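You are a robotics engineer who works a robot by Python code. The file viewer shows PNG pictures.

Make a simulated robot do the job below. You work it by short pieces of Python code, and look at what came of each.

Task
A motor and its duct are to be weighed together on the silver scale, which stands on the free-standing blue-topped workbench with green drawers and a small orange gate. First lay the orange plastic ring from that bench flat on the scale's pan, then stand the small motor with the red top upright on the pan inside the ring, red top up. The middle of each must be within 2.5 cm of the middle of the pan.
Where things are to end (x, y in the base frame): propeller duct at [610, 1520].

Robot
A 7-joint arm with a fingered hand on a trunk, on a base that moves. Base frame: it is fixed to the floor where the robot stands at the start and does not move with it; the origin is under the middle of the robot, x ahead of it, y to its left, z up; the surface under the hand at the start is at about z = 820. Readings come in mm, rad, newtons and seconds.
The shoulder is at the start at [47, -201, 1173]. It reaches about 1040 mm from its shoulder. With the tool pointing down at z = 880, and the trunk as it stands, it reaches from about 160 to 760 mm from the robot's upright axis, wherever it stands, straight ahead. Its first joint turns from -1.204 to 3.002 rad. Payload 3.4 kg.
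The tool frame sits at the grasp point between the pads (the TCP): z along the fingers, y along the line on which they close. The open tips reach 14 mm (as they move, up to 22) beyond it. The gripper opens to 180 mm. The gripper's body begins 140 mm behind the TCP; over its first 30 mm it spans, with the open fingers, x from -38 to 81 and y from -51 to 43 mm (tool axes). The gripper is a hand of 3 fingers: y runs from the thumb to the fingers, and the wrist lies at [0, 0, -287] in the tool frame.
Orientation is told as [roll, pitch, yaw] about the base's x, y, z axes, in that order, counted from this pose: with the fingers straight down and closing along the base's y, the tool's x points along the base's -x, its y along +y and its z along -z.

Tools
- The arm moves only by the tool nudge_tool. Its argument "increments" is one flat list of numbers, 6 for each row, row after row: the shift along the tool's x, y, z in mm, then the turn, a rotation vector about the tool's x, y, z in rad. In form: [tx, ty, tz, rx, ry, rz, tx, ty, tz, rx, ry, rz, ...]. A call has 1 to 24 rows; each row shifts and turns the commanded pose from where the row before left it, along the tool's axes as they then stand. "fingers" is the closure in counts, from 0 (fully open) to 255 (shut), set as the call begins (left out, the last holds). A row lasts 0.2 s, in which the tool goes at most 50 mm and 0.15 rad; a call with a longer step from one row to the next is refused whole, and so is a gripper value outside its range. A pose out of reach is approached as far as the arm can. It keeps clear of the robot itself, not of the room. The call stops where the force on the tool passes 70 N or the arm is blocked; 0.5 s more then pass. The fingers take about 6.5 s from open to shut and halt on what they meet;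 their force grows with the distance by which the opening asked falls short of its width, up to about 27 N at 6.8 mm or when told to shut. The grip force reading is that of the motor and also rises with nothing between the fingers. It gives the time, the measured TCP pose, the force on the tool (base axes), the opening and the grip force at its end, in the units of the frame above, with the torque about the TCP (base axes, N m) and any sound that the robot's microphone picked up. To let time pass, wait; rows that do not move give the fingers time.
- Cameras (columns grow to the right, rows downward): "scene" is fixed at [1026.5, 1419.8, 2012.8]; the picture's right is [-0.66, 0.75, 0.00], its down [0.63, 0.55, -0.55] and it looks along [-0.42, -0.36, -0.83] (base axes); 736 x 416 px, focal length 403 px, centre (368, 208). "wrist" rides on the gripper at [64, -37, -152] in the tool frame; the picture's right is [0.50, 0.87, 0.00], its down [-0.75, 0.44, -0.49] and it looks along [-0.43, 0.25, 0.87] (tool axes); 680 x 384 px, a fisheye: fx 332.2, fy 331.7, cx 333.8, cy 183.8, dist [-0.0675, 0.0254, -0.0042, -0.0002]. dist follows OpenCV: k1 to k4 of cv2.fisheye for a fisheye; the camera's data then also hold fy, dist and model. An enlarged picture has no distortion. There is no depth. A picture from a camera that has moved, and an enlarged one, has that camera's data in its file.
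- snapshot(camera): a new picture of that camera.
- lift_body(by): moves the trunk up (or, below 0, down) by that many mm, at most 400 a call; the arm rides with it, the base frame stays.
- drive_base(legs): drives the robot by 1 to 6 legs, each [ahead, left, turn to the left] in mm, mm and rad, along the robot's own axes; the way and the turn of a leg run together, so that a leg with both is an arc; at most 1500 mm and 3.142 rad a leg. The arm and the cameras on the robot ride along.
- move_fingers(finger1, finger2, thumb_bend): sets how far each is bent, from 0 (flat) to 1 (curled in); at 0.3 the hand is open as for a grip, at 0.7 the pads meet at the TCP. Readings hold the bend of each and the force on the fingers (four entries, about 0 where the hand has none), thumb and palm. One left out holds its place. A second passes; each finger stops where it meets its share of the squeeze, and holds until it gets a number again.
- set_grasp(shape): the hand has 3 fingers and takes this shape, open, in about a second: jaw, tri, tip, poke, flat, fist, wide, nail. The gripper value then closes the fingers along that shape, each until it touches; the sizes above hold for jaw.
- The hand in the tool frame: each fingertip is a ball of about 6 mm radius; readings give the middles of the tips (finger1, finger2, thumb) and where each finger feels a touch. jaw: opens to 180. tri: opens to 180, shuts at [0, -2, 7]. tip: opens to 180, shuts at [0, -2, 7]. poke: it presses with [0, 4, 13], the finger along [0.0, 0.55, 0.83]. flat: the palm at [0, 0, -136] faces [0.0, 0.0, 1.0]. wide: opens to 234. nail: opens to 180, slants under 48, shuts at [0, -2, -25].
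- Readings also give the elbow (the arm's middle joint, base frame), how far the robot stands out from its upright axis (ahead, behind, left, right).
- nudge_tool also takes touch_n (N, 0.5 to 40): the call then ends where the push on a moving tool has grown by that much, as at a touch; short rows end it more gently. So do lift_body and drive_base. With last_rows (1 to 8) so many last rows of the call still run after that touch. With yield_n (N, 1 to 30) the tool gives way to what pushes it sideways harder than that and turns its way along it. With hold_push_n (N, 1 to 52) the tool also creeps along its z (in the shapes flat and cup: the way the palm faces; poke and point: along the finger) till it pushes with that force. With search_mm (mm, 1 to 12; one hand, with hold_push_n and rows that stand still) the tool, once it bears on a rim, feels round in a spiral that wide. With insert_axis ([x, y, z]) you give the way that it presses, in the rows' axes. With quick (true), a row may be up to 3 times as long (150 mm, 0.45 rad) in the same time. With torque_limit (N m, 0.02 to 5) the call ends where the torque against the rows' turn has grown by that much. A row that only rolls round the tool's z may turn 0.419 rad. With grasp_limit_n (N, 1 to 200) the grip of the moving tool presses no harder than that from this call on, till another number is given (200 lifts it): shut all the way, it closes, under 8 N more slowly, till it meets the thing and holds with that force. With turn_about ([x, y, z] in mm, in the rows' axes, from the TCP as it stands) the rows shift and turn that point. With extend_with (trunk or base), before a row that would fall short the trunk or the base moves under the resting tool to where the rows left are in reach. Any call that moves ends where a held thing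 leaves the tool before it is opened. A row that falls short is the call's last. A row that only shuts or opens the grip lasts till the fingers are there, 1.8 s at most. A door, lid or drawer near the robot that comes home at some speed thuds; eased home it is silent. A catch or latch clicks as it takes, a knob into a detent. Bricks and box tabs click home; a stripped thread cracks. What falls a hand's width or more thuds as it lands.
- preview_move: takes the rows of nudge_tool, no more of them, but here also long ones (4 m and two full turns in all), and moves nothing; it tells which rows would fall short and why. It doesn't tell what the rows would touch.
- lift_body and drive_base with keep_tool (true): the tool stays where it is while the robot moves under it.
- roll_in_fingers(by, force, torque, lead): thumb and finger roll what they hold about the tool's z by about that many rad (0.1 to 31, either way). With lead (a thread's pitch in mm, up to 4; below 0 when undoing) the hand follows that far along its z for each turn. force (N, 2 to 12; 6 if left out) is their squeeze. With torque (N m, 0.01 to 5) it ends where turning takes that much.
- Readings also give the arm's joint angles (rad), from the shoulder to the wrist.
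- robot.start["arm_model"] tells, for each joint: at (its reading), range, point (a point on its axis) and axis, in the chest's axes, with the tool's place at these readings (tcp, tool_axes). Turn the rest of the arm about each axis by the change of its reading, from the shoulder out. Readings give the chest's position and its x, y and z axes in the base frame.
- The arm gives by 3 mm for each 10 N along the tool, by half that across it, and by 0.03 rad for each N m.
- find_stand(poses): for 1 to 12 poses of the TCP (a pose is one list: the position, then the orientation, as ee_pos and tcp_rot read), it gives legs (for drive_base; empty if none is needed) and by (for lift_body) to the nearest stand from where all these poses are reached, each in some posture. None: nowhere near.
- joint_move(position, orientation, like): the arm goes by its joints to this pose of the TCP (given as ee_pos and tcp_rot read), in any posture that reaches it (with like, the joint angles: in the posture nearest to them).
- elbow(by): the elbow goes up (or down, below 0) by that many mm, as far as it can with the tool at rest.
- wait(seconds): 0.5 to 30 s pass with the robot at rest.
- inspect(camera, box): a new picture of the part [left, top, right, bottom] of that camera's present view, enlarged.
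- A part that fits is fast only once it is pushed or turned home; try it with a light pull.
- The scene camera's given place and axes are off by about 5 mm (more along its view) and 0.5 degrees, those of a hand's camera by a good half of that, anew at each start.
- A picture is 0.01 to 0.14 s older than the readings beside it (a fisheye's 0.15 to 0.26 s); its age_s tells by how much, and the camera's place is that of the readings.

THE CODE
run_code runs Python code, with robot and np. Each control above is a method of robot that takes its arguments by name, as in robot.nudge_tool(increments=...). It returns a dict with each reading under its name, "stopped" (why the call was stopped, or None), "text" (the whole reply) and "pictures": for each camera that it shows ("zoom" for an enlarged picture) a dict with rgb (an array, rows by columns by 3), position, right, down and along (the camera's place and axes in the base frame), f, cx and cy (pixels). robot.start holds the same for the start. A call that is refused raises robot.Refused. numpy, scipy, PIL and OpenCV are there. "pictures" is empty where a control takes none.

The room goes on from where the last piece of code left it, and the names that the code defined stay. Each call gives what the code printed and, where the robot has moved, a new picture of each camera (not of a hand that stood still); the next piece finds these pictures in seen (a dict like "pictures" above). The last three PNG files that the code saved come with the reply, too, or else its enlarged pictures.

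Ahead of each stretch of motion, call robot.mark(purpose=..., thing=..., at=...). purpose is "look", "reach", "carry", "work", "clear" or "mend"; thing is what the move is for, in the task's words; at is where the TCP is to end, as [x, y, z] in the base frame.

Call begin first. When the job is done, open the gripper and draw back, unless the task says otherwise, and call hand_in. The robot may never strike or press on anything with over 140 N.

Request:
begin()

```text
The code runs in /workdir/runs/start0.
time_s: 0.0
ee_pos: [517.0, 59.2, 998.4]
tcp_rot: [0.001, 0.0, 0.0]
wrist_force: [0.5, 0.0, -1.0]
torque: [-0.02, -0.03, -0.03]
grip_width: 180.0
grip_force: 0.1
shape: jaw
bend: [0.3, 0.3, 0.3]
finger forces: [0.0, 0.1, 0.0, 0.0, 0.0, 0.0]
fingertips: [[83.1, 47.5, 7.5], [-83.1, 47.9, 7.4], [-0.4, -96.0, 7.3]]
joint angles: [1.531, 0.236, -1.117, 1.874, 1.569, -2.012, 0.038]
elbow: [425.6, -266.7, 1139.5]
trunk travel left (down, up): [-280.0, 262.0]
robot x, y, heading: [-1.5, -3.8, 0.0]
stands out: [609.0, 255.0, 235.0, 335.0]
chest position: [31.9, -1.7, 1173.5]
chest axes: [[0.9956, 0.0002, -0.094], [0.0, 1.0, 0.0022], [0.094, -0.0022, 0.9956]]
at 0 s; pictures: scene, wrist
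```

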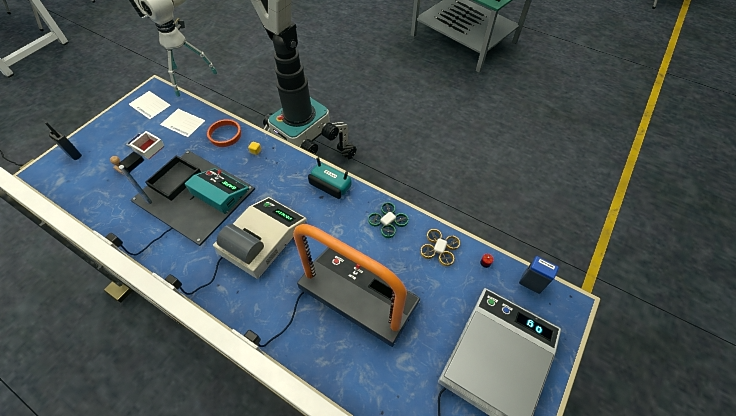

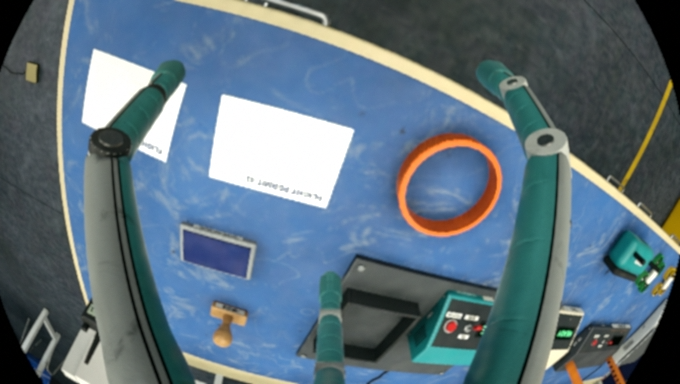

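```python
import numpy as np, cv2
from PIL import Image
s=robot.start
print(s.keys())
print(s['arm_model'])
for k,p in s['pictures'].items():
    print(k,{a:b for a,b in p.items() if a!='rgb'})
z1=robot.inspect(camera='scene',box=[190,100,280,170])
z2=robot.inspect(camera='scene',box=[455,235,525,285])
z3=robot.inspect(camera='scene',box=[420,270,600,416])
for z in (z1,z2,z3):
    print(z['text']); print({a:b for a,b in z['pictures']['zoom'].items() if a!='rgb'}, z['pictures']['zoom']['rgb'].shape)
```

```text
dict_keys(['stopped', 'text', 'time_s', 'ee_pos', 'tcp_rot', 'wrist_force', 'torque', 'grip_width', 'grip_force', 'shape', 'bend', 'finger forces', 'fingertips', 'joint angles', 'elbow', 'trunk travel left (down, up)', 'robot x, y, heading', 'stands out', 'chest position', 'chest axes', 'pictures', 'arm_model'])
{'at': [1.53118, 0.23614, -1.11753, 1.87483, 1.5694, -2.01219, 0.03787], 'range': [[-1.15192, 2.96706], [-0.40143, 2.56563], [-2.56563, 2.56563], [0.03491, 2.51327], [-2.86234, 2.86234], [-2.00713, 2.00713], [-3.00197, 3.00197]], 'point': [[15.5, -123.5, 0.6], [15.5, -198.4, 0.7], [127.7, -225.4, -3.2], [396.6, -260.4, 1.2], [420.0, -156.3, 51.9], [467.9, 64.8, 159.5], [473.2, 64.6, 104.7]], 'axis': [[-0.0002, -1.0, 0.0022], [-0.0359, -0.0022, -0.9994], [0.9716, -0.2342, -0.0344], [-0.0702, -0.4237, 0.9031], [-0.0751, 0.905, 0.4187], [0.9946, 0.0379, 0.0967], [0.0969, -0.0035, -0.9953]], 'slides': [False, False, False, False, False, False, False], 'tcp': [495.7, 63.8, -126.4], 'tool_axes': [[-0.9953, 0.0001, -0.0969], [0.0004, 1.0, -0.0034], [0.0969, -0.0035, -0.9953]]}
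scene {'position': array([1026.5, 1419.8, 2012.8]), 'right': array([-0.657 ,  0.7539,  0.    ]), 'down': array([ 0.6277,  0.547 , -0.5538]), 'along': array([-0.4176, -0.3638, -0.8326]), 'f': 402.8, 'cx': 368.0, 'cy': 208.0, 'age_s': 0.04}
wrist {'position': array([ 453.1,   23.3, 1150.4]), 'right': array([-0.5   ,  0.866 ,  0.0028]), 'down': array([0.7544, 0.4341, 0.4924]), 'along': array([ 0.4252,  0.2483, -0.8704]), 'f': 332.2, 'cx': 333.8, 'cy': 183.8, 'fy': 331.7, 'dist': array([-0.0675,  0.0254, -0.0042, -0.0002]), 'model': 'fisheye', 'age_s': 0.179}
5.94 times; it has an f, cx and cy of its own
{'position': array([1026.5, 1419.8, 2012.8]), 'right': array([-0.657 ,  0.7539,  0.    ]), 'down': array([ 0.6277,  0.547 , -0.5538]), 'along': array([-0.4176, -0.3638, -0.8326]), 'f': 2393.8, 'cx': 1158.4, 'cy': 641.8, 'age_s': 0.04} (416, 736, 3)
8.32 times; it has an f, cx and cy of its own
{'position': array([1026.5, 1419.8, 2012.8]), 'right': array([-0.657 ,  0.7539,  0.    ]), 'down': array([ 0.6277,  0.547 , -0.5538]), 'along': array([-0.4176, -0.3638, -0.8326]), 'f': 3351.3, 'cx': -647.0, 'cy': -224.6, 'age_s': 0.04} (416, 736, 3)
2.85 times; it has an f, cx and cy of its own
{'position': array([1026.5, 1419.8, 2012.8]), 'right': array([-0.657 ,  0.7539,  0.    ]), 'down': array([ 0.6277,  0.547 , -0.5538]), 'along': array([-0.4176, -0.3638, -0.8326]), 'f': 1147.7, 'cx': -36.6, 'cy': -176.7, 'age_s': 0.04} (416, 736, 3)
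at 0 s; pictures: 002_zoom.png, 003_zoom.png, 004_zoom.png
```

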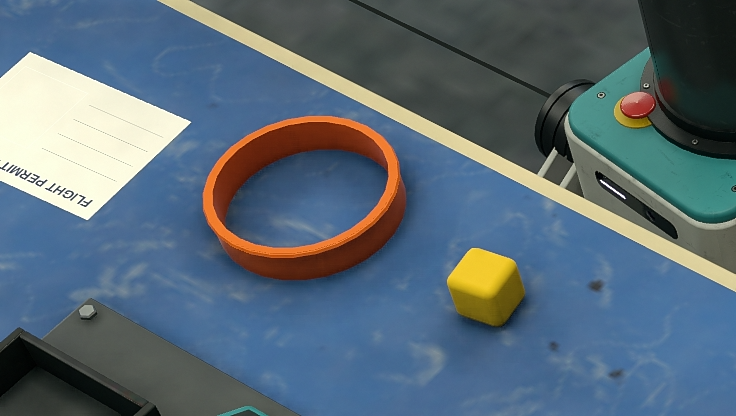

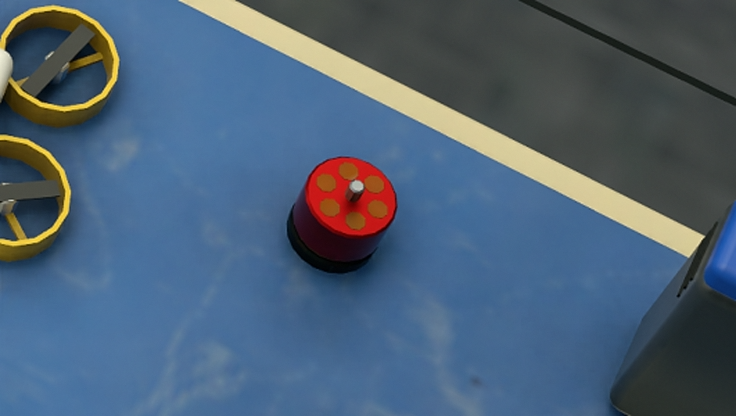

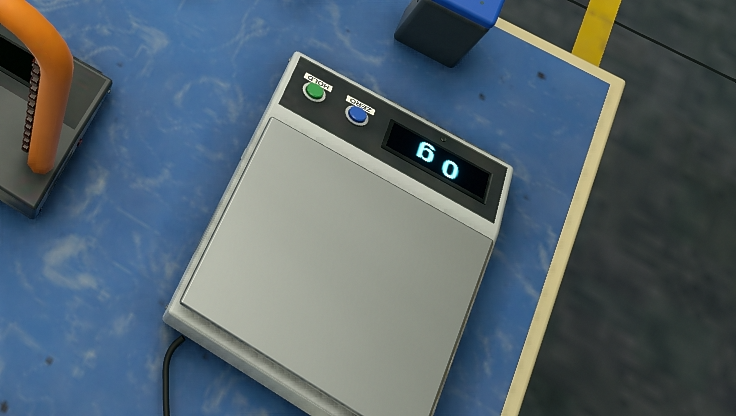

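```python
def ray(p,u,v):
    if p.get('model')=='fisheye':
        K=np.array([[p['f'],0,p['cx']],[0,p['fy'],p['cy']],[0,0,1]])
        xy=cv2.fisheye.undistortPoints(np.array([[[u,v]]],float),K,np.array(p['dist'],float))[0,0]
    else: xy=[(u-p['cx'])/p['f'],(v-p['cy'])/p.get('fy',p['f'])]
    d=xy[0]*np.array(p['right'])+xy[1]*np.array(p['down'])+np.array(p['along'])
    return np.array(p['position'],float),d/np.linalg.norm(d)
def hit(p,u,v,z):
    o,d=ray(p,u,v); return o+d*(z-o[2])/d[2]
def proj(p,P):
    q=np.atleast_2d(P)-np.array(p['position'])
    c=np.stack([q@np.array(p['right']),q@np.array(p['down']),q@np.array(p['along'])],1)
    if p.get('model')=='fisheye':
        r=np.hypot(c[:,0],c[:,1]); th=np.arctan2(r,c[:,2]); k=p['dist']
        td=th*(1+k[0]*th**2+k[1]*th**4+k[2]*th**6+k[3]*th**8)
        return np.stack([p['cx']+p['f']*td*c[:,0]/r,p['cy']+p['fy']*td*c[:,1]/r],1)
    return np.stack([p['cx']+p['f']*c[:,0]/c[:,2],p['cy']+p['f']*c[:,1]/c[:,2]],1)
def tri(rs):
    A=np.zeros((3,3));b=np.zeros(3)
    for o,d in rs:
        M=np.eye(3)-np.outer(d,d);A+=M;b+=M@o
    P=np.linalg.solve(A,b)
    return P,[np.linalg.norm(np.cross(P-o,d)) for o,d in rs]
np.set_printoptions(precision=3,suppress=True)
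Z1,Z2,Z3=[z['pictures']['zoom'] for z in (z1,z2,z3)]
S0=s['pictures']['scene'];W0=s['pictures']['wrist']
print('paper corners')
for a,b in [((191,122),(354,129)),((88,219),(328,207)),((30,52),(222,94))]:
    print(tri([ray(Z1,*a),ray(W0,*b)]),hit(Z1,*a,820),hit(W0,*b,820))
print('bolt',tri([ray(Z1,87,311),ray(W0,360,268)]))
print('bench corners',hit(S0,155,75,820),hit(S0,600,297,820),hit(S0,556,415,820),hit(S0,14,172,820))
for z in (840,850,860):
    print(z,'ring',[hit(Z1,*a,z) for a in [(203,203),(401,172),(320,116),(280,257)]])
    print('motor',hit(Z2,352,196,z), hit(Z2,307,190,z),hit(Z2,397,203,z))
print('motor base',hit(Z2,331,232,820))
for z in (850,860,870,880,890):
    print(z,'pan',[hit(Z3,*a,z) for a in [(272,117),(494,240),(181,302),(430,415)]])
w1=robot.inspect(camera='wrist',box=[380,115,520,250])
w2=robot.inspect(camera='scene',box=[230,60,400,180])
w3=robot.inspect(camera='scene',box=[100,0,260,110])
```

```text
paper corners
(array([544.914, 102.721, 821.504]), [np.float64(0.8544799641017952), np.float64(0.8544799641016669)]) [543.6   101.576 820.   ] [546.125 102.727 820.   ]
(array([645.458, 126.873, 821.11 ]), [np.float64(0.6036226160947653), np.float64(0.6036226160947665)]) [645.528 125.158 820.   ] [645.514 127.476 820.   ]
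(array([577.714, -39.373, 823.131]), [np.float64(0.15971864183218562), np.float64(0.15971864183228404)]) [576.629 -43.376 820.   ] [578.763 -39.872 820.   ]
bolt (array([699.667, 207.887, 834.345]), [np.float64(1.324768824648712), np.float64(1.3247688246485907)])
bench corners [ 517.176 -311.502  820.   ] [ 205.474 1658.724  820.   ] [ 597.652 1707.19   820.   ] [1184.457 -217.989  820.   ]
840 ring [array([592.657, 192.656, 840.   ]), array([487.149, 270.047, 840.   ]), array([489.77 , 185.905, 840.   ]), array([588.947, 270.983, 840.   ])]
motor [ 331.392 1328.253  840.   ] [ 340.646 1313.702  840.   ] [ 322.53  1342.997  840.   ]
850 ring [array([596.356, 203.119, 850.   ]), array([491.748, 279.85 , 850.   ]), array([494.347, 196.426, 850.   ]), array([592.678, 280.779, 850.   ])]
motor [ 337.319 1329.033  850.   ] [ 346.494 1314.607  850.   ] [ 328.533 1343.652  850.   ]
860 ring [array([600.055, 213.582, 860.   ]), array([496.347, 289.654, 860.   ]), array([498.923, 206.947, 860.   ]), array([596.408, 290.574, 860.   ])]
motor [ 343.246 1329.814  860.   ] [ 352.342 1315.512  860.   ] [ 334.535 1344.307  860.   ]
motor base [ 338.435 1328.815  820.   ]
850 pan [array([ 508.988, 1394.609,  850.   ]), array([ 471.418, 1626.045,  850.   ]), array([ 719.994, 1427.768,  850.   ]), array([ 650.976, 1653.488,  850.   ])]
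860 pan [array([ 513.438, 1394.825,  860.   ]), array([ 476.191, 1624.271,  860.   ]), array([ 722.63 , 1427.699,  860.   ]), array([ 654.206, 1651.478,  860.   ])]
870 pan [array([ 517.889, 1395.042,  870.   ]), array([ 480.965, 1622.498,  870.   ]), array([ 725.266, 1427.631,  870.   ]), array([ 657.435, 1649.468,  870.   ])]
880 pan [array([ 522.34 , 1395.258,  880.   ]), array([ 485.739, 1620.724,  880.   ]), array([ 727.902, 1427.562,  880.   ]), array([ 660.665, 1647.459,  880.   ])]
890 pan [array([ 526.79 , 1395.475,  890.   ]), array([ 490.512, 1618.95 ,  890.   ]), array([ 730.538, 1427.494,  890.   ]), array([ 663.894, 1645.449,  890.   ])]
at 0 s; pictures: 005_zoom.png, 006_zoom.png, 007_zoom.png
```

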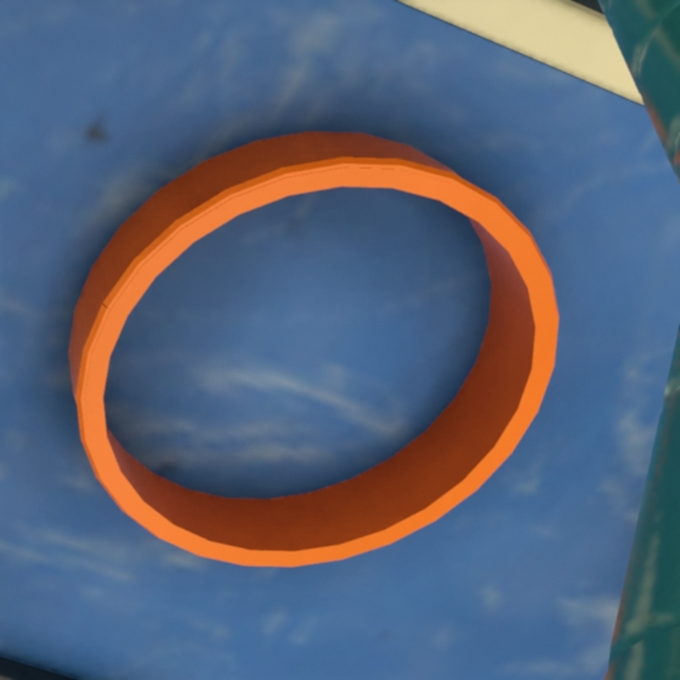

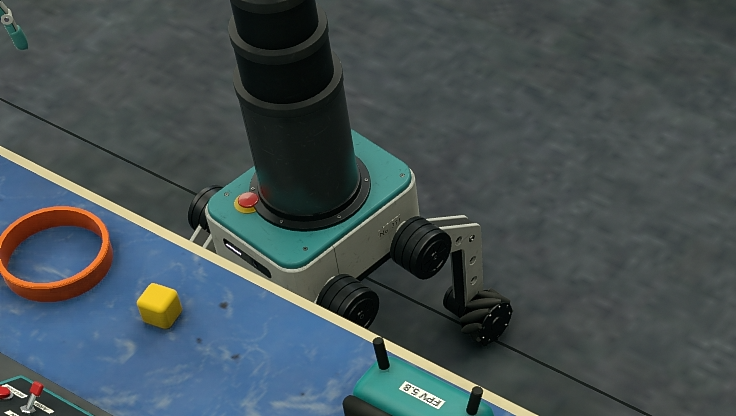

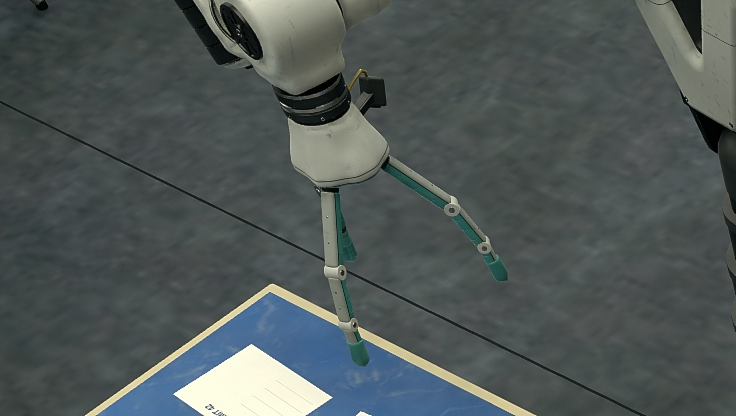

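```python
from scipy.optimize import least_squares
from scipy.spatial.transform import Rotation as Rot
WZ=w1['pictures']['zoom']
def circfit(P):
    A=np.c_[2*P[:,0],2*P[:,1],np.ones(len(P))];b=(P[:,:2]**2).sum(1)
    x=np.linalg.lstsq(A,b,rcond=None)[0]; r=np.sqrt(x[2]+x[0]**2+x[1]**2)
    return x[:2],r,np.std(np.linalg.norm(P[:,:2]-x[:2],axis=1))
def sil(p):
    hsv=cv2.cvtColor(p['rgb'],cv2.COLOR_RGB2HSV)
    m=((hsv[...,0]<17)&(hsv[...,1]>130)&(hsv[...,2]>50)).astype(np.uint8)
    n,l,st,_=cv2.connectedComponentsWithStats(m); m=(l==1+np.argmax(st[1:,4])).astype(np.uint8)
    cs,h=cv2.findContours(m,cv2.RETR_CCOMP,cv2.CHAIN_APPROX_NONE)
    cs=sorted(cs,key=lambda c:-cv2.contourArea(c))
    return [c[::6,0].astype(float) for c in cs[:2]]
def raysof(p,c):
    return np.array(p['position']),np.array([ray(p,*a)[1] for a in c])
def ringres(x,data):
    cx,cy,ro,ri,z0,z1=x; out=[]
    for (o,do),(o2,di) in data:
        zs=np.linspace(z0,z1,15)
        d=np.array([np.linalg.norm((o+do*((z-o[2])/do[:,2])[:,None])[:,:2]-[cx,cy],axis=1) for z in zs])
        out.append(d.min(0)-ro)
        d=np.array([np.linalg.norm((o+di*((z-o[2])/di[:,2])[:,None])[:,:2]-[cx,cy],axis=1) for z in (z0,z1)])
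        out.append(d.max(0)-ri)
    return np.concatenate(out)
D=[[raysof(p,c) for c in sil(p)] for p in (Z1,WZ)]
r=least_squares(ringres,[543,240,65,58,820,850],args=(D,),loss='soft_l1');print(r.x,r.fun.std())
for d in D:
    r=least_squares(lambda x:ringres([*x[:4],821,x[4]],[d]),[543,240,65,58,850],loss='soft_l1');print(r.x,r.fun.std())
print('cube',hit(Z1,483,273,852),hit(Z1,497,326,821),hit(Z1,456,311,821),hit(Z1,524,298,821))
print('plate corner',hit(Z1,91,298,830))
# gate
print('gate feet',hit(S0,312,277,850),hit(S0,396,327,850))
for z in (1000,1050,1100,1150): print(z,hit(S0,302,229,z),hit(S0,400,287,z))
print('battery',hit(Z3,394,38,821),hit(Z3,452,68,821),hit(S0,545,265,900))
print('yellow drone',hit(S0,440,245,850),hit(S0,453,242,845),hit(S0,446,258,845))
z4=robot.inspect(camera='scene',box=[410,210,580,306])
z5=robot.inspect(camera='scene',box=[270,150,450,350])
```

```text
[543.558 233.006  62.39   57.276 821.68  846.631] 1.1859137776416036
[540.851 233.153  63.159  58.134 845.627] 0.5386899153004766
[544.162 233.042  62.251  57.316 846.496] 0.6184366559971711
cube [515.54 393.36 852.  ] [526.141 408.883 821.   ] [535.382 378.486 821.   ] [498.489 403.519 821.   ]
plate corner [689.134 197.006 830.   ]
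gate feet [752.265 949.76  850.   ] [ 702.213 1244.959  850.   ]
1000 [ 700.579  880.394 1000.   ] [ 653.447 1208.22  1000.   ]
1050 [ 716.669  907.023 1050.   ] [ 671.864 1218.665 1050.   ]
1100 [ 732.759  933.653 1100.   ] [ 690.281 1229.11  1100.   ]
1150 [ 748.849  960.282 1150.   ] [ 708.698 1239.556 1150.   ]
battery [ 330.575 1447.016  821.   ] [ 320.117 1512.289  821.   ] [ 272.217 1474.633  900.   ]
yellow drone [ 398.186 1184.474  850.   ] [ 358.156 1209.256  845.   ] [ 421.565 1225.571  845.   ]
at 0 s; pictures: 008_zoom.png, 009_zoom.png
```

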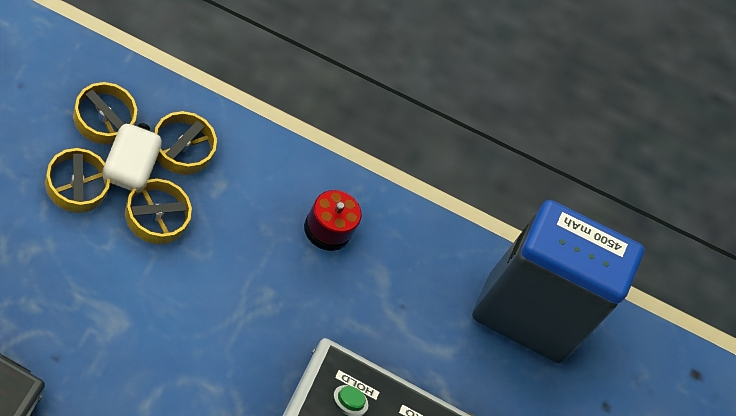

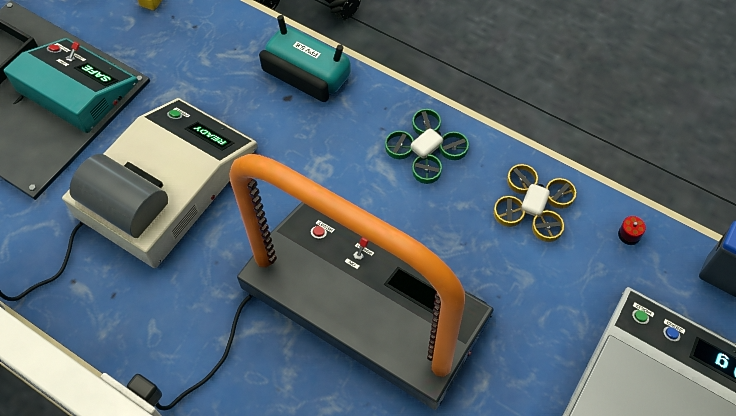

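```python
R0=np.diag([-1.,1,-1])
def Rof(rpy): return Rot.from_euler('xyz',rpy).as_matrix()@R0
last=dict(s)
def show(r):
    global last
    last=r
    for k in ['stopped','time_s','ee_pos','tcp_rot','wrist_force','torque','grip_width','grip_force','bend','finger forces','fingertips','joint angles','elbow','robot x, y, heading','stands out','trunk travel left (down, up)']:
        if k in r: print(k,r[k])
    for k in r:
        if k not in s and k!='pictures': print('*',k,r[k])
def rows_from(poses,p0=None,r0=None):
    p=np.array(last['ee_pos'] if p0 is None else p0,float);R=Rof(last['tcp_rot'] if r0 is None else r0);out=[]
    for q,Rq in poses:
        out+=list(R.T@(q-p))+list(Rot.from_matrix(R.T@Rq).as_rotvec());p,R=q,Rq
    return [float(a) for a in out]
def bez(ctrl,rpy,n,p0=None,r0=None,ease=True):
    from math import comb
    P=np.array([last['ee_pos'] if p0 is None else p0]+list(ctrl),float);m=len(P)-1
    t=np.linspace(0,1,500);C=sum(comb(m,i)*(t**i*(1-t)**(m-i))[:,None]*P[i] for i in range(m+1))
    L=np.r_[0,np.cumsum(np.linalg.norm(np.diff(C,axis=0),axis=1))]
    u=np.arange(1,n+1)/n
    if ease: u=0.4*u+0.6*(3*u**2-2*u**3)
    Ra=Rof(last['tcp_rot'] if r0 is None else r0);dv=Rot.from_matrix(Ra.T@Rof(rpy)).as_rotvec()
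    return [(np.array([np.interp(a*L[-1],L,C[:,k]) for k in range(3)]),Ra@Rot.from_rotvec(dv*a).as_matrix()) for a in u]
RING=np.array([543.8,233.0])
ps=bez([[535,180,998],[*RING,990],[*RING,890]],[0,0,0],8)
print([p for p,_ in ps])
print(robot.preview_move(increments=rows_from(ps+[(np.array([*RING,847]),R0),(np.array([*RING,980]),R0)]))['text'])
for yaw in (0.157,0.5,-0.3):
    print(yaw,robot.find_stand(poses=[[610,1520,890,0,0,yaw],[610,1520,990,0,0,yaw],[338,1329,850,0,0,yaw],[338,1329,980,0,0,yaw]])['text'])
print('handles', [hit(W0,*a,z) for a in [(325,17),(268,3)] for z in (700,750)])
nb=np.array([np.cos(.157),np.sin(.157)]);tb=np.array([-nb[1],nb[0]])
for nm,P in dict(edge0=[517,-311.5],edge1=[205.5,1658.7],ring=RING,pan=[610,1520],motor=[338,1329],gate=[702,1245],batt=[325,1480],rob=[-1.5,-3.8],h=hit(W0,325,17,750)[:2],h2=hit(W0,325,17,700)[:2]).items(): print(nm,np.dot(P,nb),np.dot(P,tb))
a=robot.inspect(camera='wrist',box=[540,120,680,300])
b=robot.inspect(camera='wrist',box=[220,0,460,110])
```

```text
[array([519.717,  77.385, 998.265]), array([523.974, 105.682, 997.566]), array([529.287, 140.625, 994.982]), array([535.081, 178.165, 987.107]), array([540.202, 210.713, 967.247]), array([542.897, 227.484, 936.519]), array([543.688, 232.323, 908.37 ]), array([543.8, 233. , 890. ])]
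every row is in reach
fingertips at the last pose, as now bent (base frame): [[460.0, 282.0, 975.0], [626.0, 282.0, 975.0], [543.0, 138.0, 975.0]]
0.157 legs: [[225.0, 900.0, 0.0], [0.0, 0.0, 1.571]]
by: 0.0
0.5 legs: [[225.0, 900.0, 0.0], [0.0, 0.0, 1.571]]
by: 0.0
-0.3 legs: [[225.0, 900.0, 0.0], [0.0, 0.0, 1.571]]
by: 0.0
handles [array([459.714,  15.142, 700.   ]), array([458.98 ,  16.048, 750.   ]), array([477.123, -62.476, 700.   ]), array([474.456, -52.954, 750.   ])]
edge0 461.93647536671233 -388.50475251376116
edge1 462.3198991439475 1606.1681888443472
ring 573.5425964501284 145.10799446358934
pan 840.1583194614244 1405.928162545923
motor 541.6397431423784 1259.8060916858033
gate 888.028944203568 1119.9257092578491
batt 552.4093604640725 1410.9815372540047
rob -2.0757032787845837 -3.518729301671688
h 455.8441499783168 -55.91382308636522
h2 456.4277950141506 -56.923117924319435
at 0 s; pictures: scene, wrist, 014_zoom.png, 015_zoom.png
```

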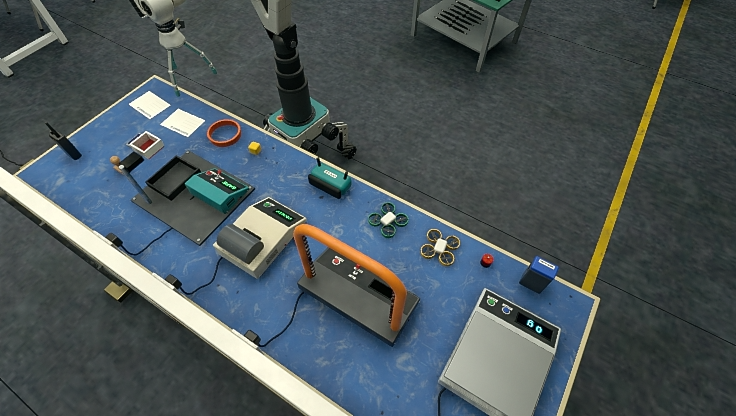

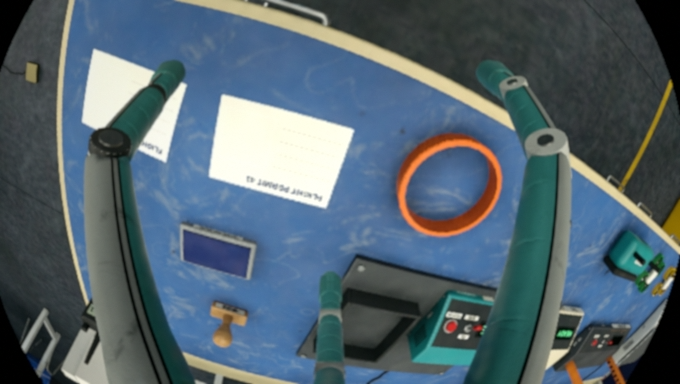

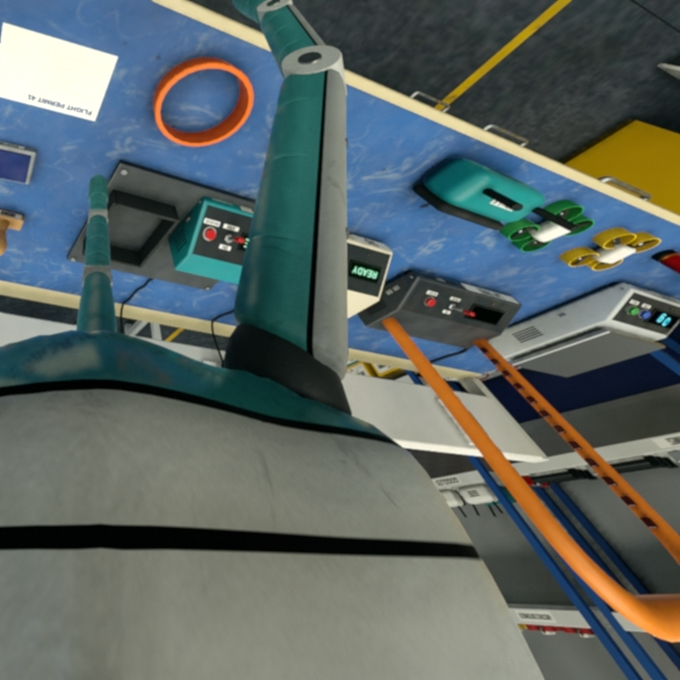

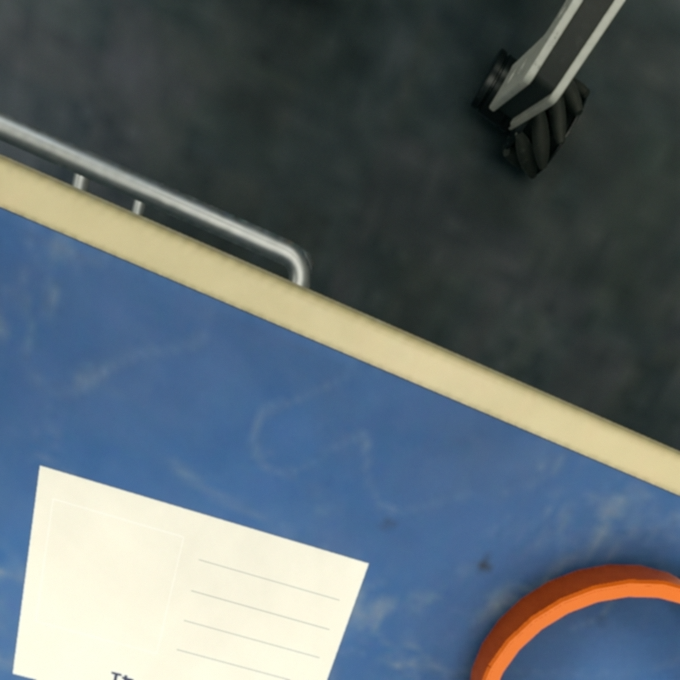

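```python
A=a['pictures']['zoom']
for z in (0,100,200,300,400):
    for uv in [(637,121),(568,162),(679,134)]:
        P=hit(A,*uv,z);print(z,uv,P,P[:2]@nb,P[:2]@tb, proj(S0,P))
print('line',hit(A,560,3,0),hit(A,445,103,0),hit(S0,588,290,0),hit(S0,686,3,0))
print('wheel',hit(b['pictures']['zoom'],535,177,50))
c=robot.inspect(camera='wrist',box=[630,170,680,260])
d=robot.inspect(camera='scene',box=[400,100,736,330])
```

```text
0 (637, 121) [-257.786 2802.53     0.   ] 183.57650835954468 2808.367351413014 [[812.533 458.969]]
0 (568, 162) [  42.207 2838.423    0.   ] 485.49199010641075 2796.913136559525 [[808.079 534.392]]
0 (679, 134) [-338.477 3108.753    0.   ] 151.75745795136248 3123.4409603216045 [[903.795 499.774]]
100 (637, 121) [-195.991 2560.942  100.   ] 206.83744474443816 2560.0886012880974 [[764.959 426.623]]
100 (568, 162) [  77.925 2593.715  100.   ] 482.5085348234611 2549.6300587966984 [[757.02  493.278]]
100 (679, 134) [-269.668 2840.546  100.   ] 177.78430622848336 2847.774031397262 [[846.944 462.794]]
200 (637, 121) [-134.197 2319.354  200.   ] 230.09838112933164 2311.8098511631806 [[716.176 393.456]]
200 (568, 162) [ 113.642 2349.006  200.   ] 479.52507954051157 2302.3469810338725 [[705.36  451.678]]
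200 (679, 134) [-200.859 2572.339  200.   ] 203.81115450560398 2572.1071024729204 [[789.069 425.149]]
300 (637, 121) [ -72.402 2077.766  300.   ] 253.3593175142251 2063.531101038264 [[666.137 359.435]]
300 (568, 162) [ 149.359 2104.298  300.   ] 476.5416242575621 2055.0639032710465 [[653.086 409.586]]
300 (679, 134) [-132.051 2304.132  300.   ] 229.8380027827247 2296.4401735485785 [[730.143 386.82 ]]
400 (637, 121) [ -10.607 1836.177  400.   ] 276.62025389911855 1815.2523509133468 [[614.794 324.527]]
400 (568, 162) [ 185.077 1859.59   400.   ] 473.5581689746125 1807.78082550822 [[600.19  366.991]]
400 (679, 134) [ -63.242 2035.925  400.   ] 255.8648510598453 2020.7732446242355 [[670.138 347.789]]
line [-316.895 1746.191    0.   ] [ 177.979 1830.557    0.   ] [-354.602 1759.017    0.   ] [-3562.805  1248.015     0.   ]
wheel [254.344 208.102  50.   ]
at 0 s; pictures: 017_zoom.png, 018_zoom.png
```

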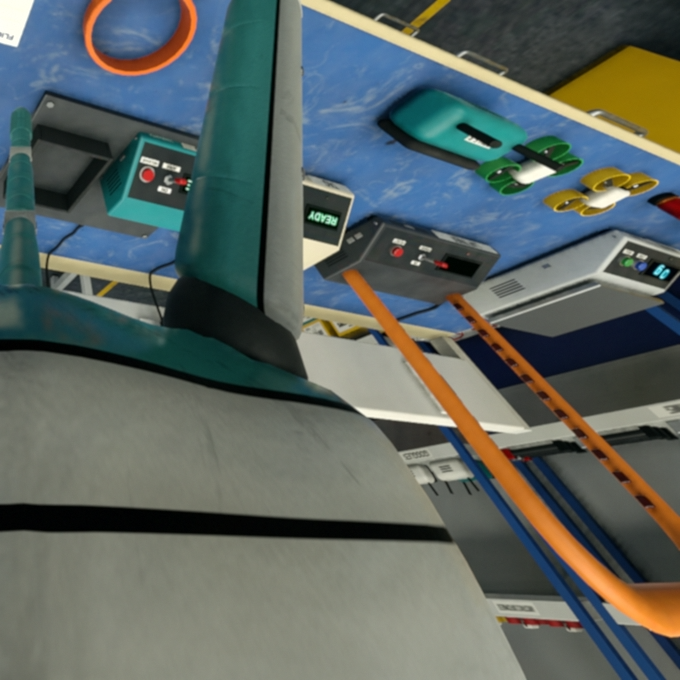

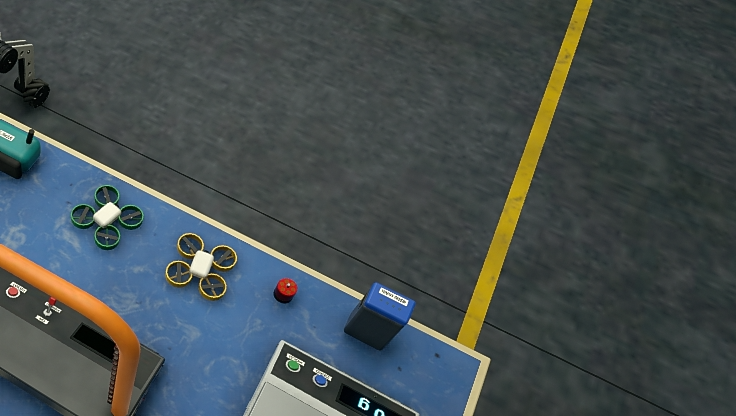

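```python
ps=bez([[535,180,1000],[*RING,1000],[*RING,940],[*RING,848]],[0,0,0],12)
print(np.array([p for p,_ in ps]))
robot.mark(purpose='reach',thing='orange plastic ring',at=[*map(float,RING),848.0])
r=robot.nudge_tool(increments=rows_from(ps),fingers=28);show(r)
```

```text
[[518.928  72.116 998.563]
 [521.761  90.991 998.723]
 [525.334 114.631 998.593]
 [529.481 141.816 997.443]
 [534.002 171.121 993.497]
 [538.481 199.761 982.549]
 [541.736 220.248 959.842]
 [543.158 229.07  931.388]
 [543.639 232.02  904.04 ]
 [543.773 232.838 880.147]
 [543.798 232.99  861.06 ]
 [543.8   233.    848.   ]]
stopped None
time_s 3.7
ee_pos [542.7, 233.9, 850.8]
tcp_rot [0.001, 0.0, 0.0]
wrist_force [0.5, 0.2, 0.0]
torque [0.0, 0.03, 0.02]
grip_width 159.5
grip_force 0.1
bend [0.34, 0.34, 0.34]
finger forces [0.1, 0.0, 0.1, 0.1, 0.0, 0.0]
fingertips [[74.8, 43.0, 7.1], [-75.7, 43.1, 7.7], [0.2, -85.4, 7.1]]
joint angles [1.593, -0.14, -1.583, 1.382, 1.503, -1.555, -0.049]
elbow [419.1, -115.5, 1145.6]
robot x, y, heading [-1.5, -3.8, 0.0]
stands out [631.0, 255.0, 289.0, 268.0]
trunk travel left (down, up) [-280.0, 262.0]
* joints allow a turn about the tool's z of [3.142, -2.793]
at 4 s; pictures: scene, wrist
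```

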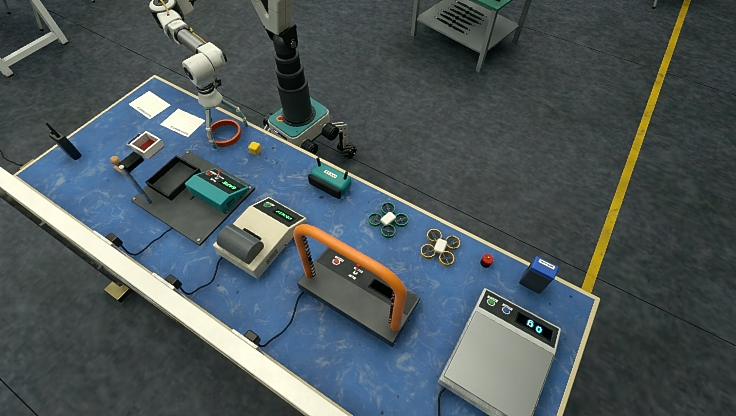

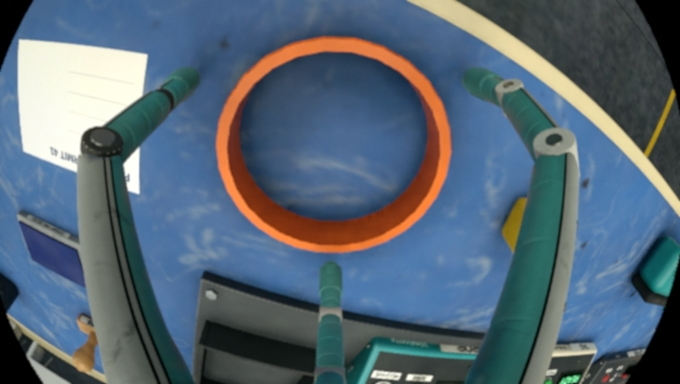

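```python
W1=seen['wrist']
D1=[raysof(W1,c) for c in sil(W1)]
r_=least_squares(ringres,[543,240,65,58,820,850],args=(D+[D1],),loss='soft_l1');print(r_.x,r_.fun.std())
r_=least_squares(lambda x:ringres([*x[:4],821.5,x[4]],[D1]),[543,240,65,58,850],loss='soft_l1');print(r_.x,r_.fun.std())
print(W1['position'],last['text'])
e=robot.inspect(camera='scene',box=[170,80,280,170])
```

```text
[543.252 233.314  62.382  57.03  821.671 846.101] 1.153966743517292
[542.808 233.971  62.382  56.69  844.51 ] 0.45685623102097284
[ 479.7  197.4 1000. ] time_s: 3.7
ee_pos: [542.7, 233.9, 850.8]
tcp_rot: [0.001, 0.0, 0.0]
wrist_force: [0.5, 0.2, 0.0]
torque: [0.0, 0.03, 0.02]
grip_width: 159.5
grip_force: 0.1
shape: jaw
bend: [0.34, 0.34, 0.34]
finger forces: [0.1, 0.0, 0.1, 0.1, 0.0, 0.0]
fingertips: [[74.8, 43.0, 7.1], [-75.7, 43.1, 7.7], [0.2, -85.4, 7.1]]
joint angles: [1.593, -0.14, -1.583, 1.382, 1.503, -1.555, -0.049]
elbow: [419.1, -115.5, 1145.6]
joints allow a turn about the tool's z of: [3.142, -2.793]
trunk travel left (down, up): [-280.0, 262.0]
robot x, y, heading: [-1.5, -3.8, 0.0]
stands out: [631.0, 255.0, 289.0, 268.0]
chest position: [31.5, 0.4, 1174.4]
chest axes: [[0.9956, 0.0001, -0.0942], [0.0, 1.0, 0.0007], [0.0942, -0.0007, 0.9956]]
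at 4 s; pictures: 021_zoom.png
```

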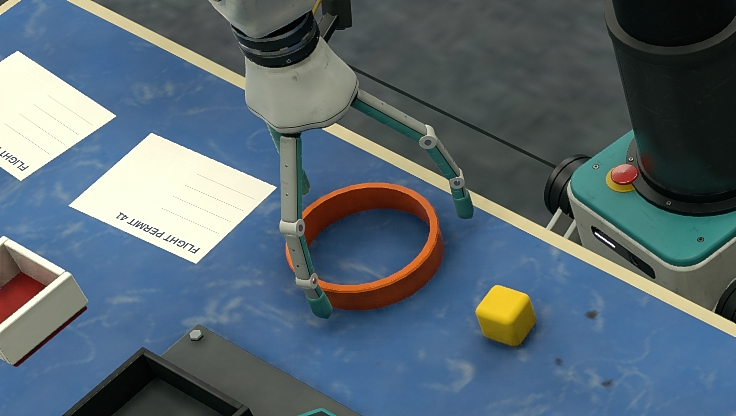

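```python
robot.mark(purpose='reach',thing='orange plastic ring',at=[543.0,233.8,840.5])
r=robot.nudge_tool(increments=[0,0,6,0,0,0, 0,0,4,0,0,0]+[0]*6*7,fingers=255,grasp_limit_n=12);show(r)
```

```text
stopped None
time_s 6.1
ee_pos [543.2, 232.7, 840.4]
tcp_rot [0.001, 0.0, 0.0]
wrist_force [-0.5, -0.5, 0.6]
torque [0.03, -0.02, -0.03]
grip_width 113.0
grip_force 12.3
bend [0.45, 0.45, 0.44]
finger forces [11.0, 12.1, 0.0, 0.0, 10.5, 0.1]
fingertips [[54.0, 30.3, 6.4], [-55.0, 30.6, 6.5], [0.1, -64.8, 6.8]]
joint angles [1.58, -0.14, -1.592, 1.377, 1.491, -1.545, -0.052]
elbow [421.6, -117.3, 1141.7]
robot x, y, heading [-1.5, -3.8, 0.0]
stands out [622.0, 255.0, 284.0, 268.0]
trunk travel left (down, up) [-280.0, 262.0]
* mean force [-0.07, -0.13, -0.15]
* touch [[49.9, 28.9, 7.4], [-51.4, 28.9, 7.3], [-1.3, -60.8, 6.4]]
* joints allow a turn about the tool's z of [3.316, -2.793]
at 6 s; pictures: scene, wrist
```

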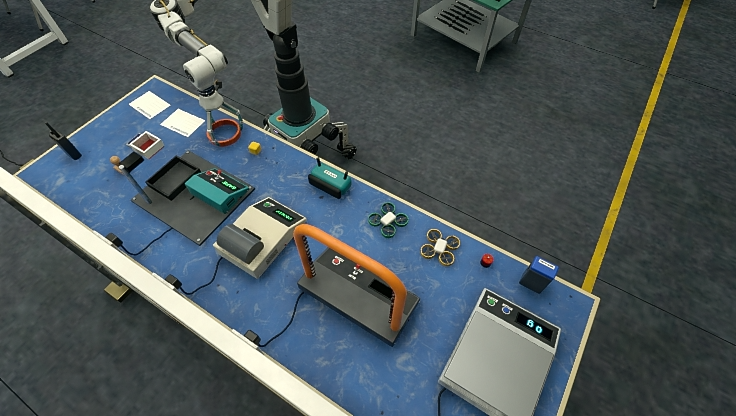

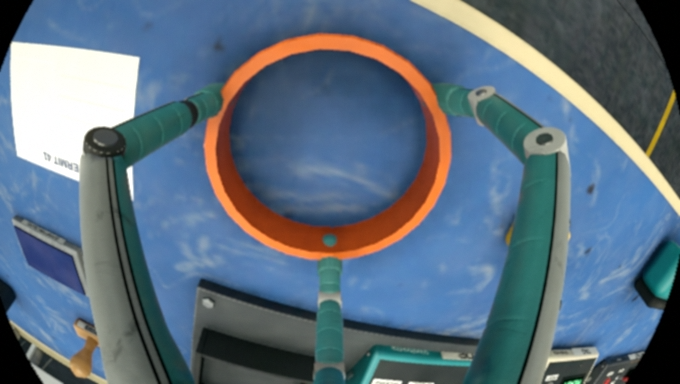

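```python
W2=seen['wrist']
f=robot.inspect(camera='wrist',box=[190,15,470,295])
g=robot.inspect(camera='scene',box=[190,100,260,160])
print(f['text'])
F=f['pictures']['zoom']
D2=[raysof(F,c) for c in sil(F)]
r_=least_squares(lambda x:ringres([*x[:4],821.5,x[4]],[D2]),[543,240,65,58,850],loss='soft_l1');print(r_.x,r_.fun.std())
Z4=z4['pictures']['zoom'];Z5=z5['pictures']['zoom'];C=c['pictures']['zoom']
print('hold btn',tri([ray(Z3,314,89),ray(C,628,263)]))
print('zero btn',tri([ray(Z3,357,113),ray(C,641,267)]))
print('gate btn',tri([ray(Z5,318,231),ray(C,397,252)]))
print('pan corner',tri([ray(Z3,272,117),ray(C,597,283)]),tri([ray(Z3,181,302),ray(C,478,323)]),tri([ray(Z3,494,240),ray(C,664,303)]))
print('gate top',tri([ray(Z5,243,160),ray(C,672,636)]))
```

```text
1.99 times; it has an f, cx and cy of its own
[543.409 230.068  62.362  56.584 845.689] 0.7924513266640015
hold btn (array([ 465.494, 1411.119,  862.647]), [np.float64(4.679138460946985), np.float64(4.679138460946977)])
zero btn (array([ 458.67 , 1458.093,  862.381]), [np.float64(4.804847212923542), np.float64(4.804847212923494)])
gate btn (array([669.948, 971.567, 860.185]), [np.float64(3.2107253730353262), np.float64(3.2107253730351486)])
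pan corner (array([ 526.72 , 1394.615,  877.971]), [np.float64(4.869969295449287), np.float64(4.86996929544938)]) (array([ 740.899, 1424.242,  879.062]), [np.float64(13.226421439987668), np.float64(13.226421439987682)]) (array([ 492.446, 1619.359,  882.815]), [np.float64(4.8650225409316254), np.float64(4.865022540931551)])
gate top (array([ 747.946,  974.743, 1187.55 ]), [np.float64(12.299312128162551), np.float64(12.299312128162589)])
at 6 s; pictures: 024_zoom.png, 025_zoom.png
```

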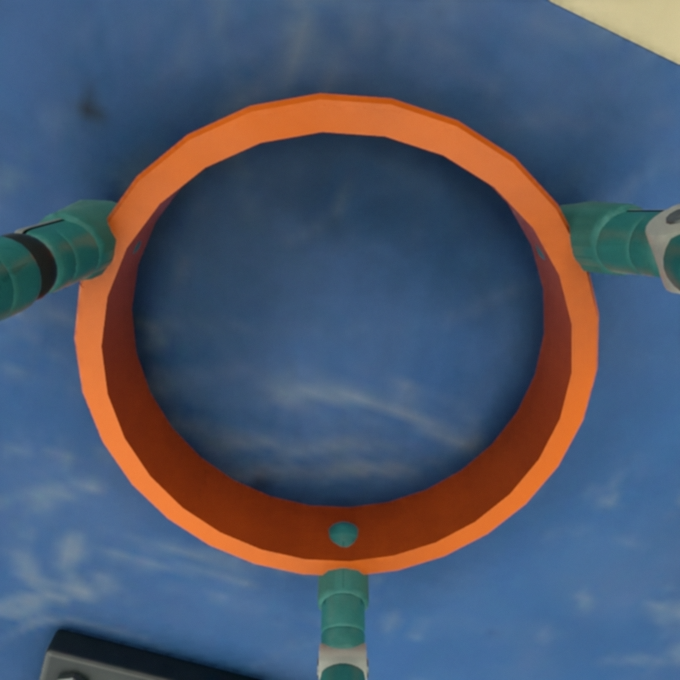

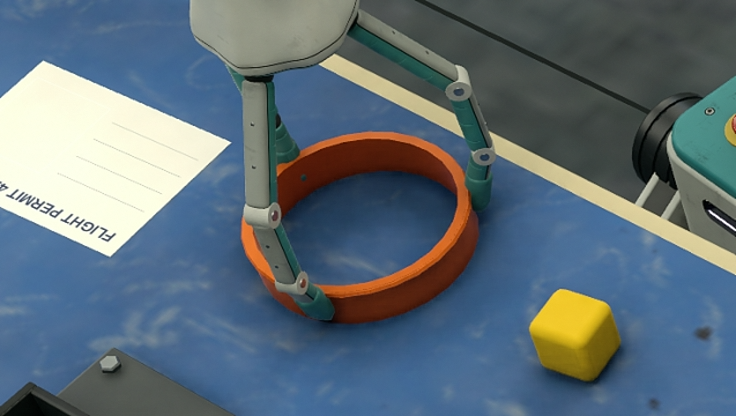

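```python
for dn,dt in [(710,100),(710,160),(730,130),(690,130),(710,30)]:
    pts=[[560,200,990],[dn,dt,980],[dn,dt,895],[dn-20,dt,980],[dn-298,dt-146,960],[dn-298,dt-146,840]]
    print(dn,dt,robot.preview_move(increments=rows_from([(np.array(p,float),R0) for p in pts]))['text'])
# battery height from its vertical edges
for bot,top in [((474,316),(521,258)),((562,361),(620,302))]:
    P=hit(Z4,*bot,821.5)
    print(P,tri([(P,np.array([0,0,1.])),ray(Z4,*top)]))
print('antenna',tri([ray(Z5,280,17),ray(C,497,143)]),tri([ray(Z5,339,46),ray(C,560,163)]))
print('motor',tri([(hit(Z2,331,232,821.5),np.array([0,0,1.])),ray(Z2,352,196)]))
```

```text
710 100 every row is in reach
fingertips at the last pose, as now bent (base frame): [[357.0, -15.0, 833.0], [466.0, -14.0, 833.0], [411.0, -109.0, 833.0]]
710 160 would fall short: row 2 (row 2: joint 2 at its end (1 is at the shoulder); short by 6.0 mm and 0.0 rad; another posture of the arm reaches the last pose; with extend_with the robot looks for a place from which the rows are in reach)
fingertips at the last pose, as now bent (base frame): [[357.0, 45.0, 833.0], [466.0, 46.0, 833.0], [411.0, -49.0, 833.0]]
730 130 would fall short: row 2, 3 (row 2: joint 2 at its end (1 is at the shoulder); short by 13.0 mm and 0.0 rad; another posture of the arm reaches the last pose; with extend_with the robot looks for a place from which the rows are in reach)
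fingertips at the last pose, as now bent (base frame): [[377.0, 15.0, 833.0], [486.0, 16.0, 833.0], [431.0, -79.0, 833.0]]
690 130 every row is in reach
fingertips at the last pose, as now bent (base frame): [[337.0, 15.0, 833.0], [446.0, 16.0, 833.0], [391.0, -79.0, 833.0]]
710 30 every row is in reach
fingertips at the last pose, as now bent (base frame): [[357.0, -85.0, 833.0], [466.0, -84.0, 833.0], [411.0, -179.0, 833.0]]
[ 328.938 1447.163  821.5  ] (array([ 328.953, 1447.527,  921.832]), [np.float64(0.36389655831744844), np.float64(0.363896558317775)])
[ 318.168 1512.162  821.5  ] (array([ 318.239, 1512.705,  927.988]), [np.float64(0.5482838133266433), np.float64(0.5482838133263054)])
antenna (array([431.279, 659.689, 907.161]), [np.float64(2.3535639397003334), np.float64(2.3535639397003516)]) (array([409.653, 778.495, 904.636]), [np.float64(2.14123898009744), np.float64(2.1412389800974285)])
motor (array([ 339.277, 1329.109,  853.263]), [np.float64(0.1810751542293237), np.float64(0.1810751542294936)])
at 6 s; pictures: scene, wrist
```

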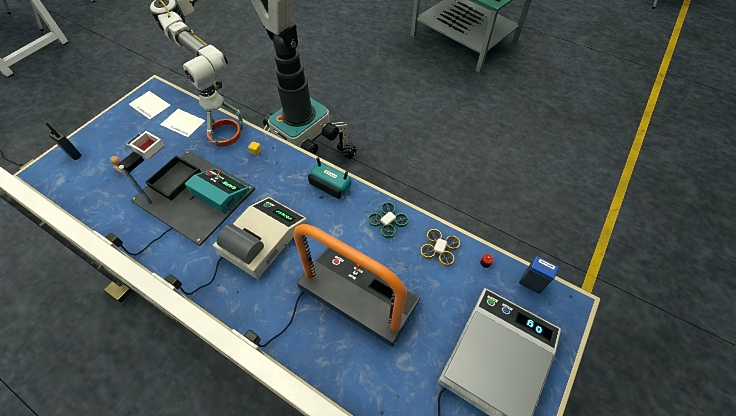

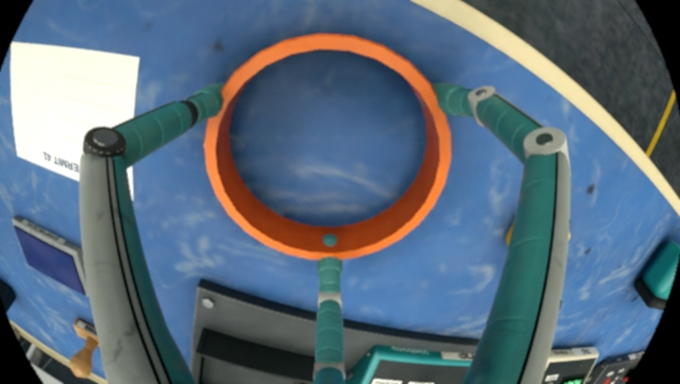

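```python
ps=bez([[543.2,232.7,930],[543,225,990],[545,45,990]],[0,0,0],12)
print(robot.preview_move(increments=rows_from(ps))['text'])
robot.mark(purpose='carry',thing='orange plastic ring',at=[545.0,45.0,990.0])
r=robot.nudge_tool(increments=rows_from(ps),grasp_limit_n=7);show(r)
```

```text
every row is in reach
fingertips at the last pose, as now bent (base frame): [[490.0, 76.0, 982.0], [599.0, 77.0, 982.0], [544.0, -18.0, 983.0]]
stopped stopped in row 7: the held thing left the tool; the commanded pose is now the measured one
time_s 7.8
ee_pos [543.3, 178.2, 967.7]
tcp_rot [0.005, -0.001, 0.0]
wrist_force [0.0, 0.6, -0.8]
torque [0.03, -0.02, 0.01]
grip_width 67.5
grip_force 0.0
bend [0.57, 0.57, 0.53]
finger forces [0.0, 0.1, 0.1, 0.1, 0.0, 0.0]
fingertips [[30.8, 18.3, 6.8], [-30.8, 17.4, 6.8], [-0.1, -43.8, 6.9]]
joint angles [1.733, 0.003, -1.433, 1.539, 1.635, -1.707, -0.026]
elbow [429.4, -168.6, 1205.3]
robot x, y, heading [-1.5, -3.9, 0.0]
stands out [615.0, 255.0, 235.0, 263.0]
trunk travel left (down, up) [-281.0, 261.0]
* joints allow a turn about the tool's z of [2.967, -2.967]
* stopped in row 7 the held thing left the tool; the commanded pose is now the measured one
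at 8 s; pictures: scene, wrist
```

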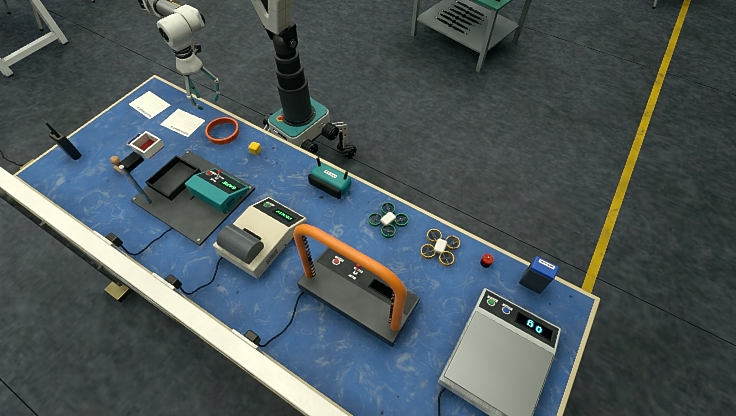

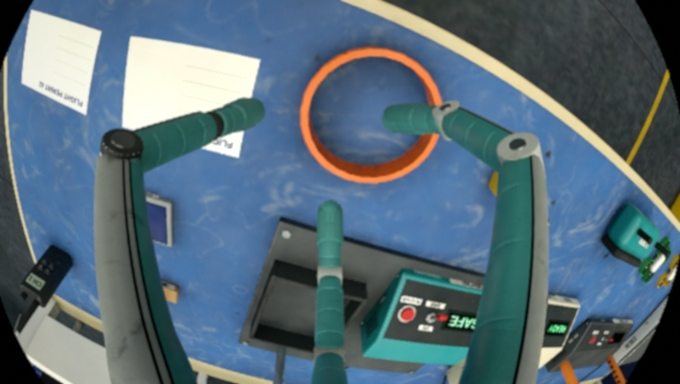

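```python
print(last['text'])
W3=seen['wrist']
g=robot.inspect(camera='scene',box=[190,100,280,170]);G=g['pictures']['zoom']
f=robot.inspect(camera='wrist',box=[285,30,455,200]);F=f['pictures']['zoom']
for p in (G,F):
    d=[raysof(p,c) for c in sil(p)] if p is G else None
    if d: 
        r_=least_squares(lambda x:ringres([*x[:4],821,x[4]],[d]),[543,220,65,58,850],loss='soft_l1');print(r_.x,r_.fun.std())
def hullpts(p):
    hsv=cv2.cvtColor(p['rgb'],cv2.COLOR_RGB2HSV)
    m=((hsv[...,0]<17)&(hsv[...,1]>130)&(hsv[...,2]>50)).astype(np.uint8)
    n,l,st,_=cv2.connectedComponentsWithStats(m); m=(l==1+np.argmax(st[1:,4])).astype(np.uint8)
    return cv2.convexHull(cv2.findNonZero(m))[:,0].astype(float)
def outerfit(p,z0,h,x0):
    o,do=raysof(p,hullpts(p))
    def res(x):
        d=np.array([np.linalg.norm((o+do*((z-o[2])/do[:,2])[:,None])[:,:2]-x[:2],axis=1) for z in np.linspace(z0,z0+h,15)])
        return d.min(0)-x[2]
    q=least_squares(res,x0,loss='soft_l1');return q.x,q.fun.std()
print(outerfit(F,821.5,24.5,[543,220,62]),outerfit(W3,821.5,24.5,[543,220,62]))
```

```text
time_s: 7.8
ee_pos: [543.3, 178.2, 967.7]
tcp_rot: [0.005, -0.001, 0.0]
wrist_force: [0.0, 0.6, -0.8]
torque: [0.03, -0.02, 0.01]
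grip_width: 67.5
grip_force: 0.0
shape: jaw
bend: [0.57, 0.57, 0.53]
finger forces: [0.0, 0.1, 0.1, 0.1, 0.0, 0.0]
fingertips: [[30.8, 18.3, 6.8], [-30.8, 17.4, 6.8], [-0.1, -43.8, 6.9]]
joint angles: [1.733, 0.003, -1.433, 1.539, 1.635, -1.707, -0.026]
elbow: [429.4, -168.6, 1205.3]
joints allow a turn about the tool's z of: [2.967, -2.967]
trunk travel left (down, up): [-281.0, 261.0]
robot x, y, heading: [-1.5, -3.9, 0.0]
stands out: [615.0, 255.0, 235.0, 263.0]
chest position: [30.1, -1.8, 1174.6]
chest axes: [[0.9956, 0.0004, -0.0934], [-0.0002, 1.0, 0.0018], [0.0934, -0.0017, 0.9956]]
stopped in row 7: the held thing left the tool; the commanded pose is now the measured one
[537.646 217.175  63.134  58.15  845.769] 0.5485614213605727
(array([541.836, 217.744,  63.212]), np.float64(0.9303136511850757)) (array([540.588, 215.925,  62.31 ]), np.float64(0.5947014316558337))
at 10 s; pictures: 035_zoom.png, 036_zoom.png
```

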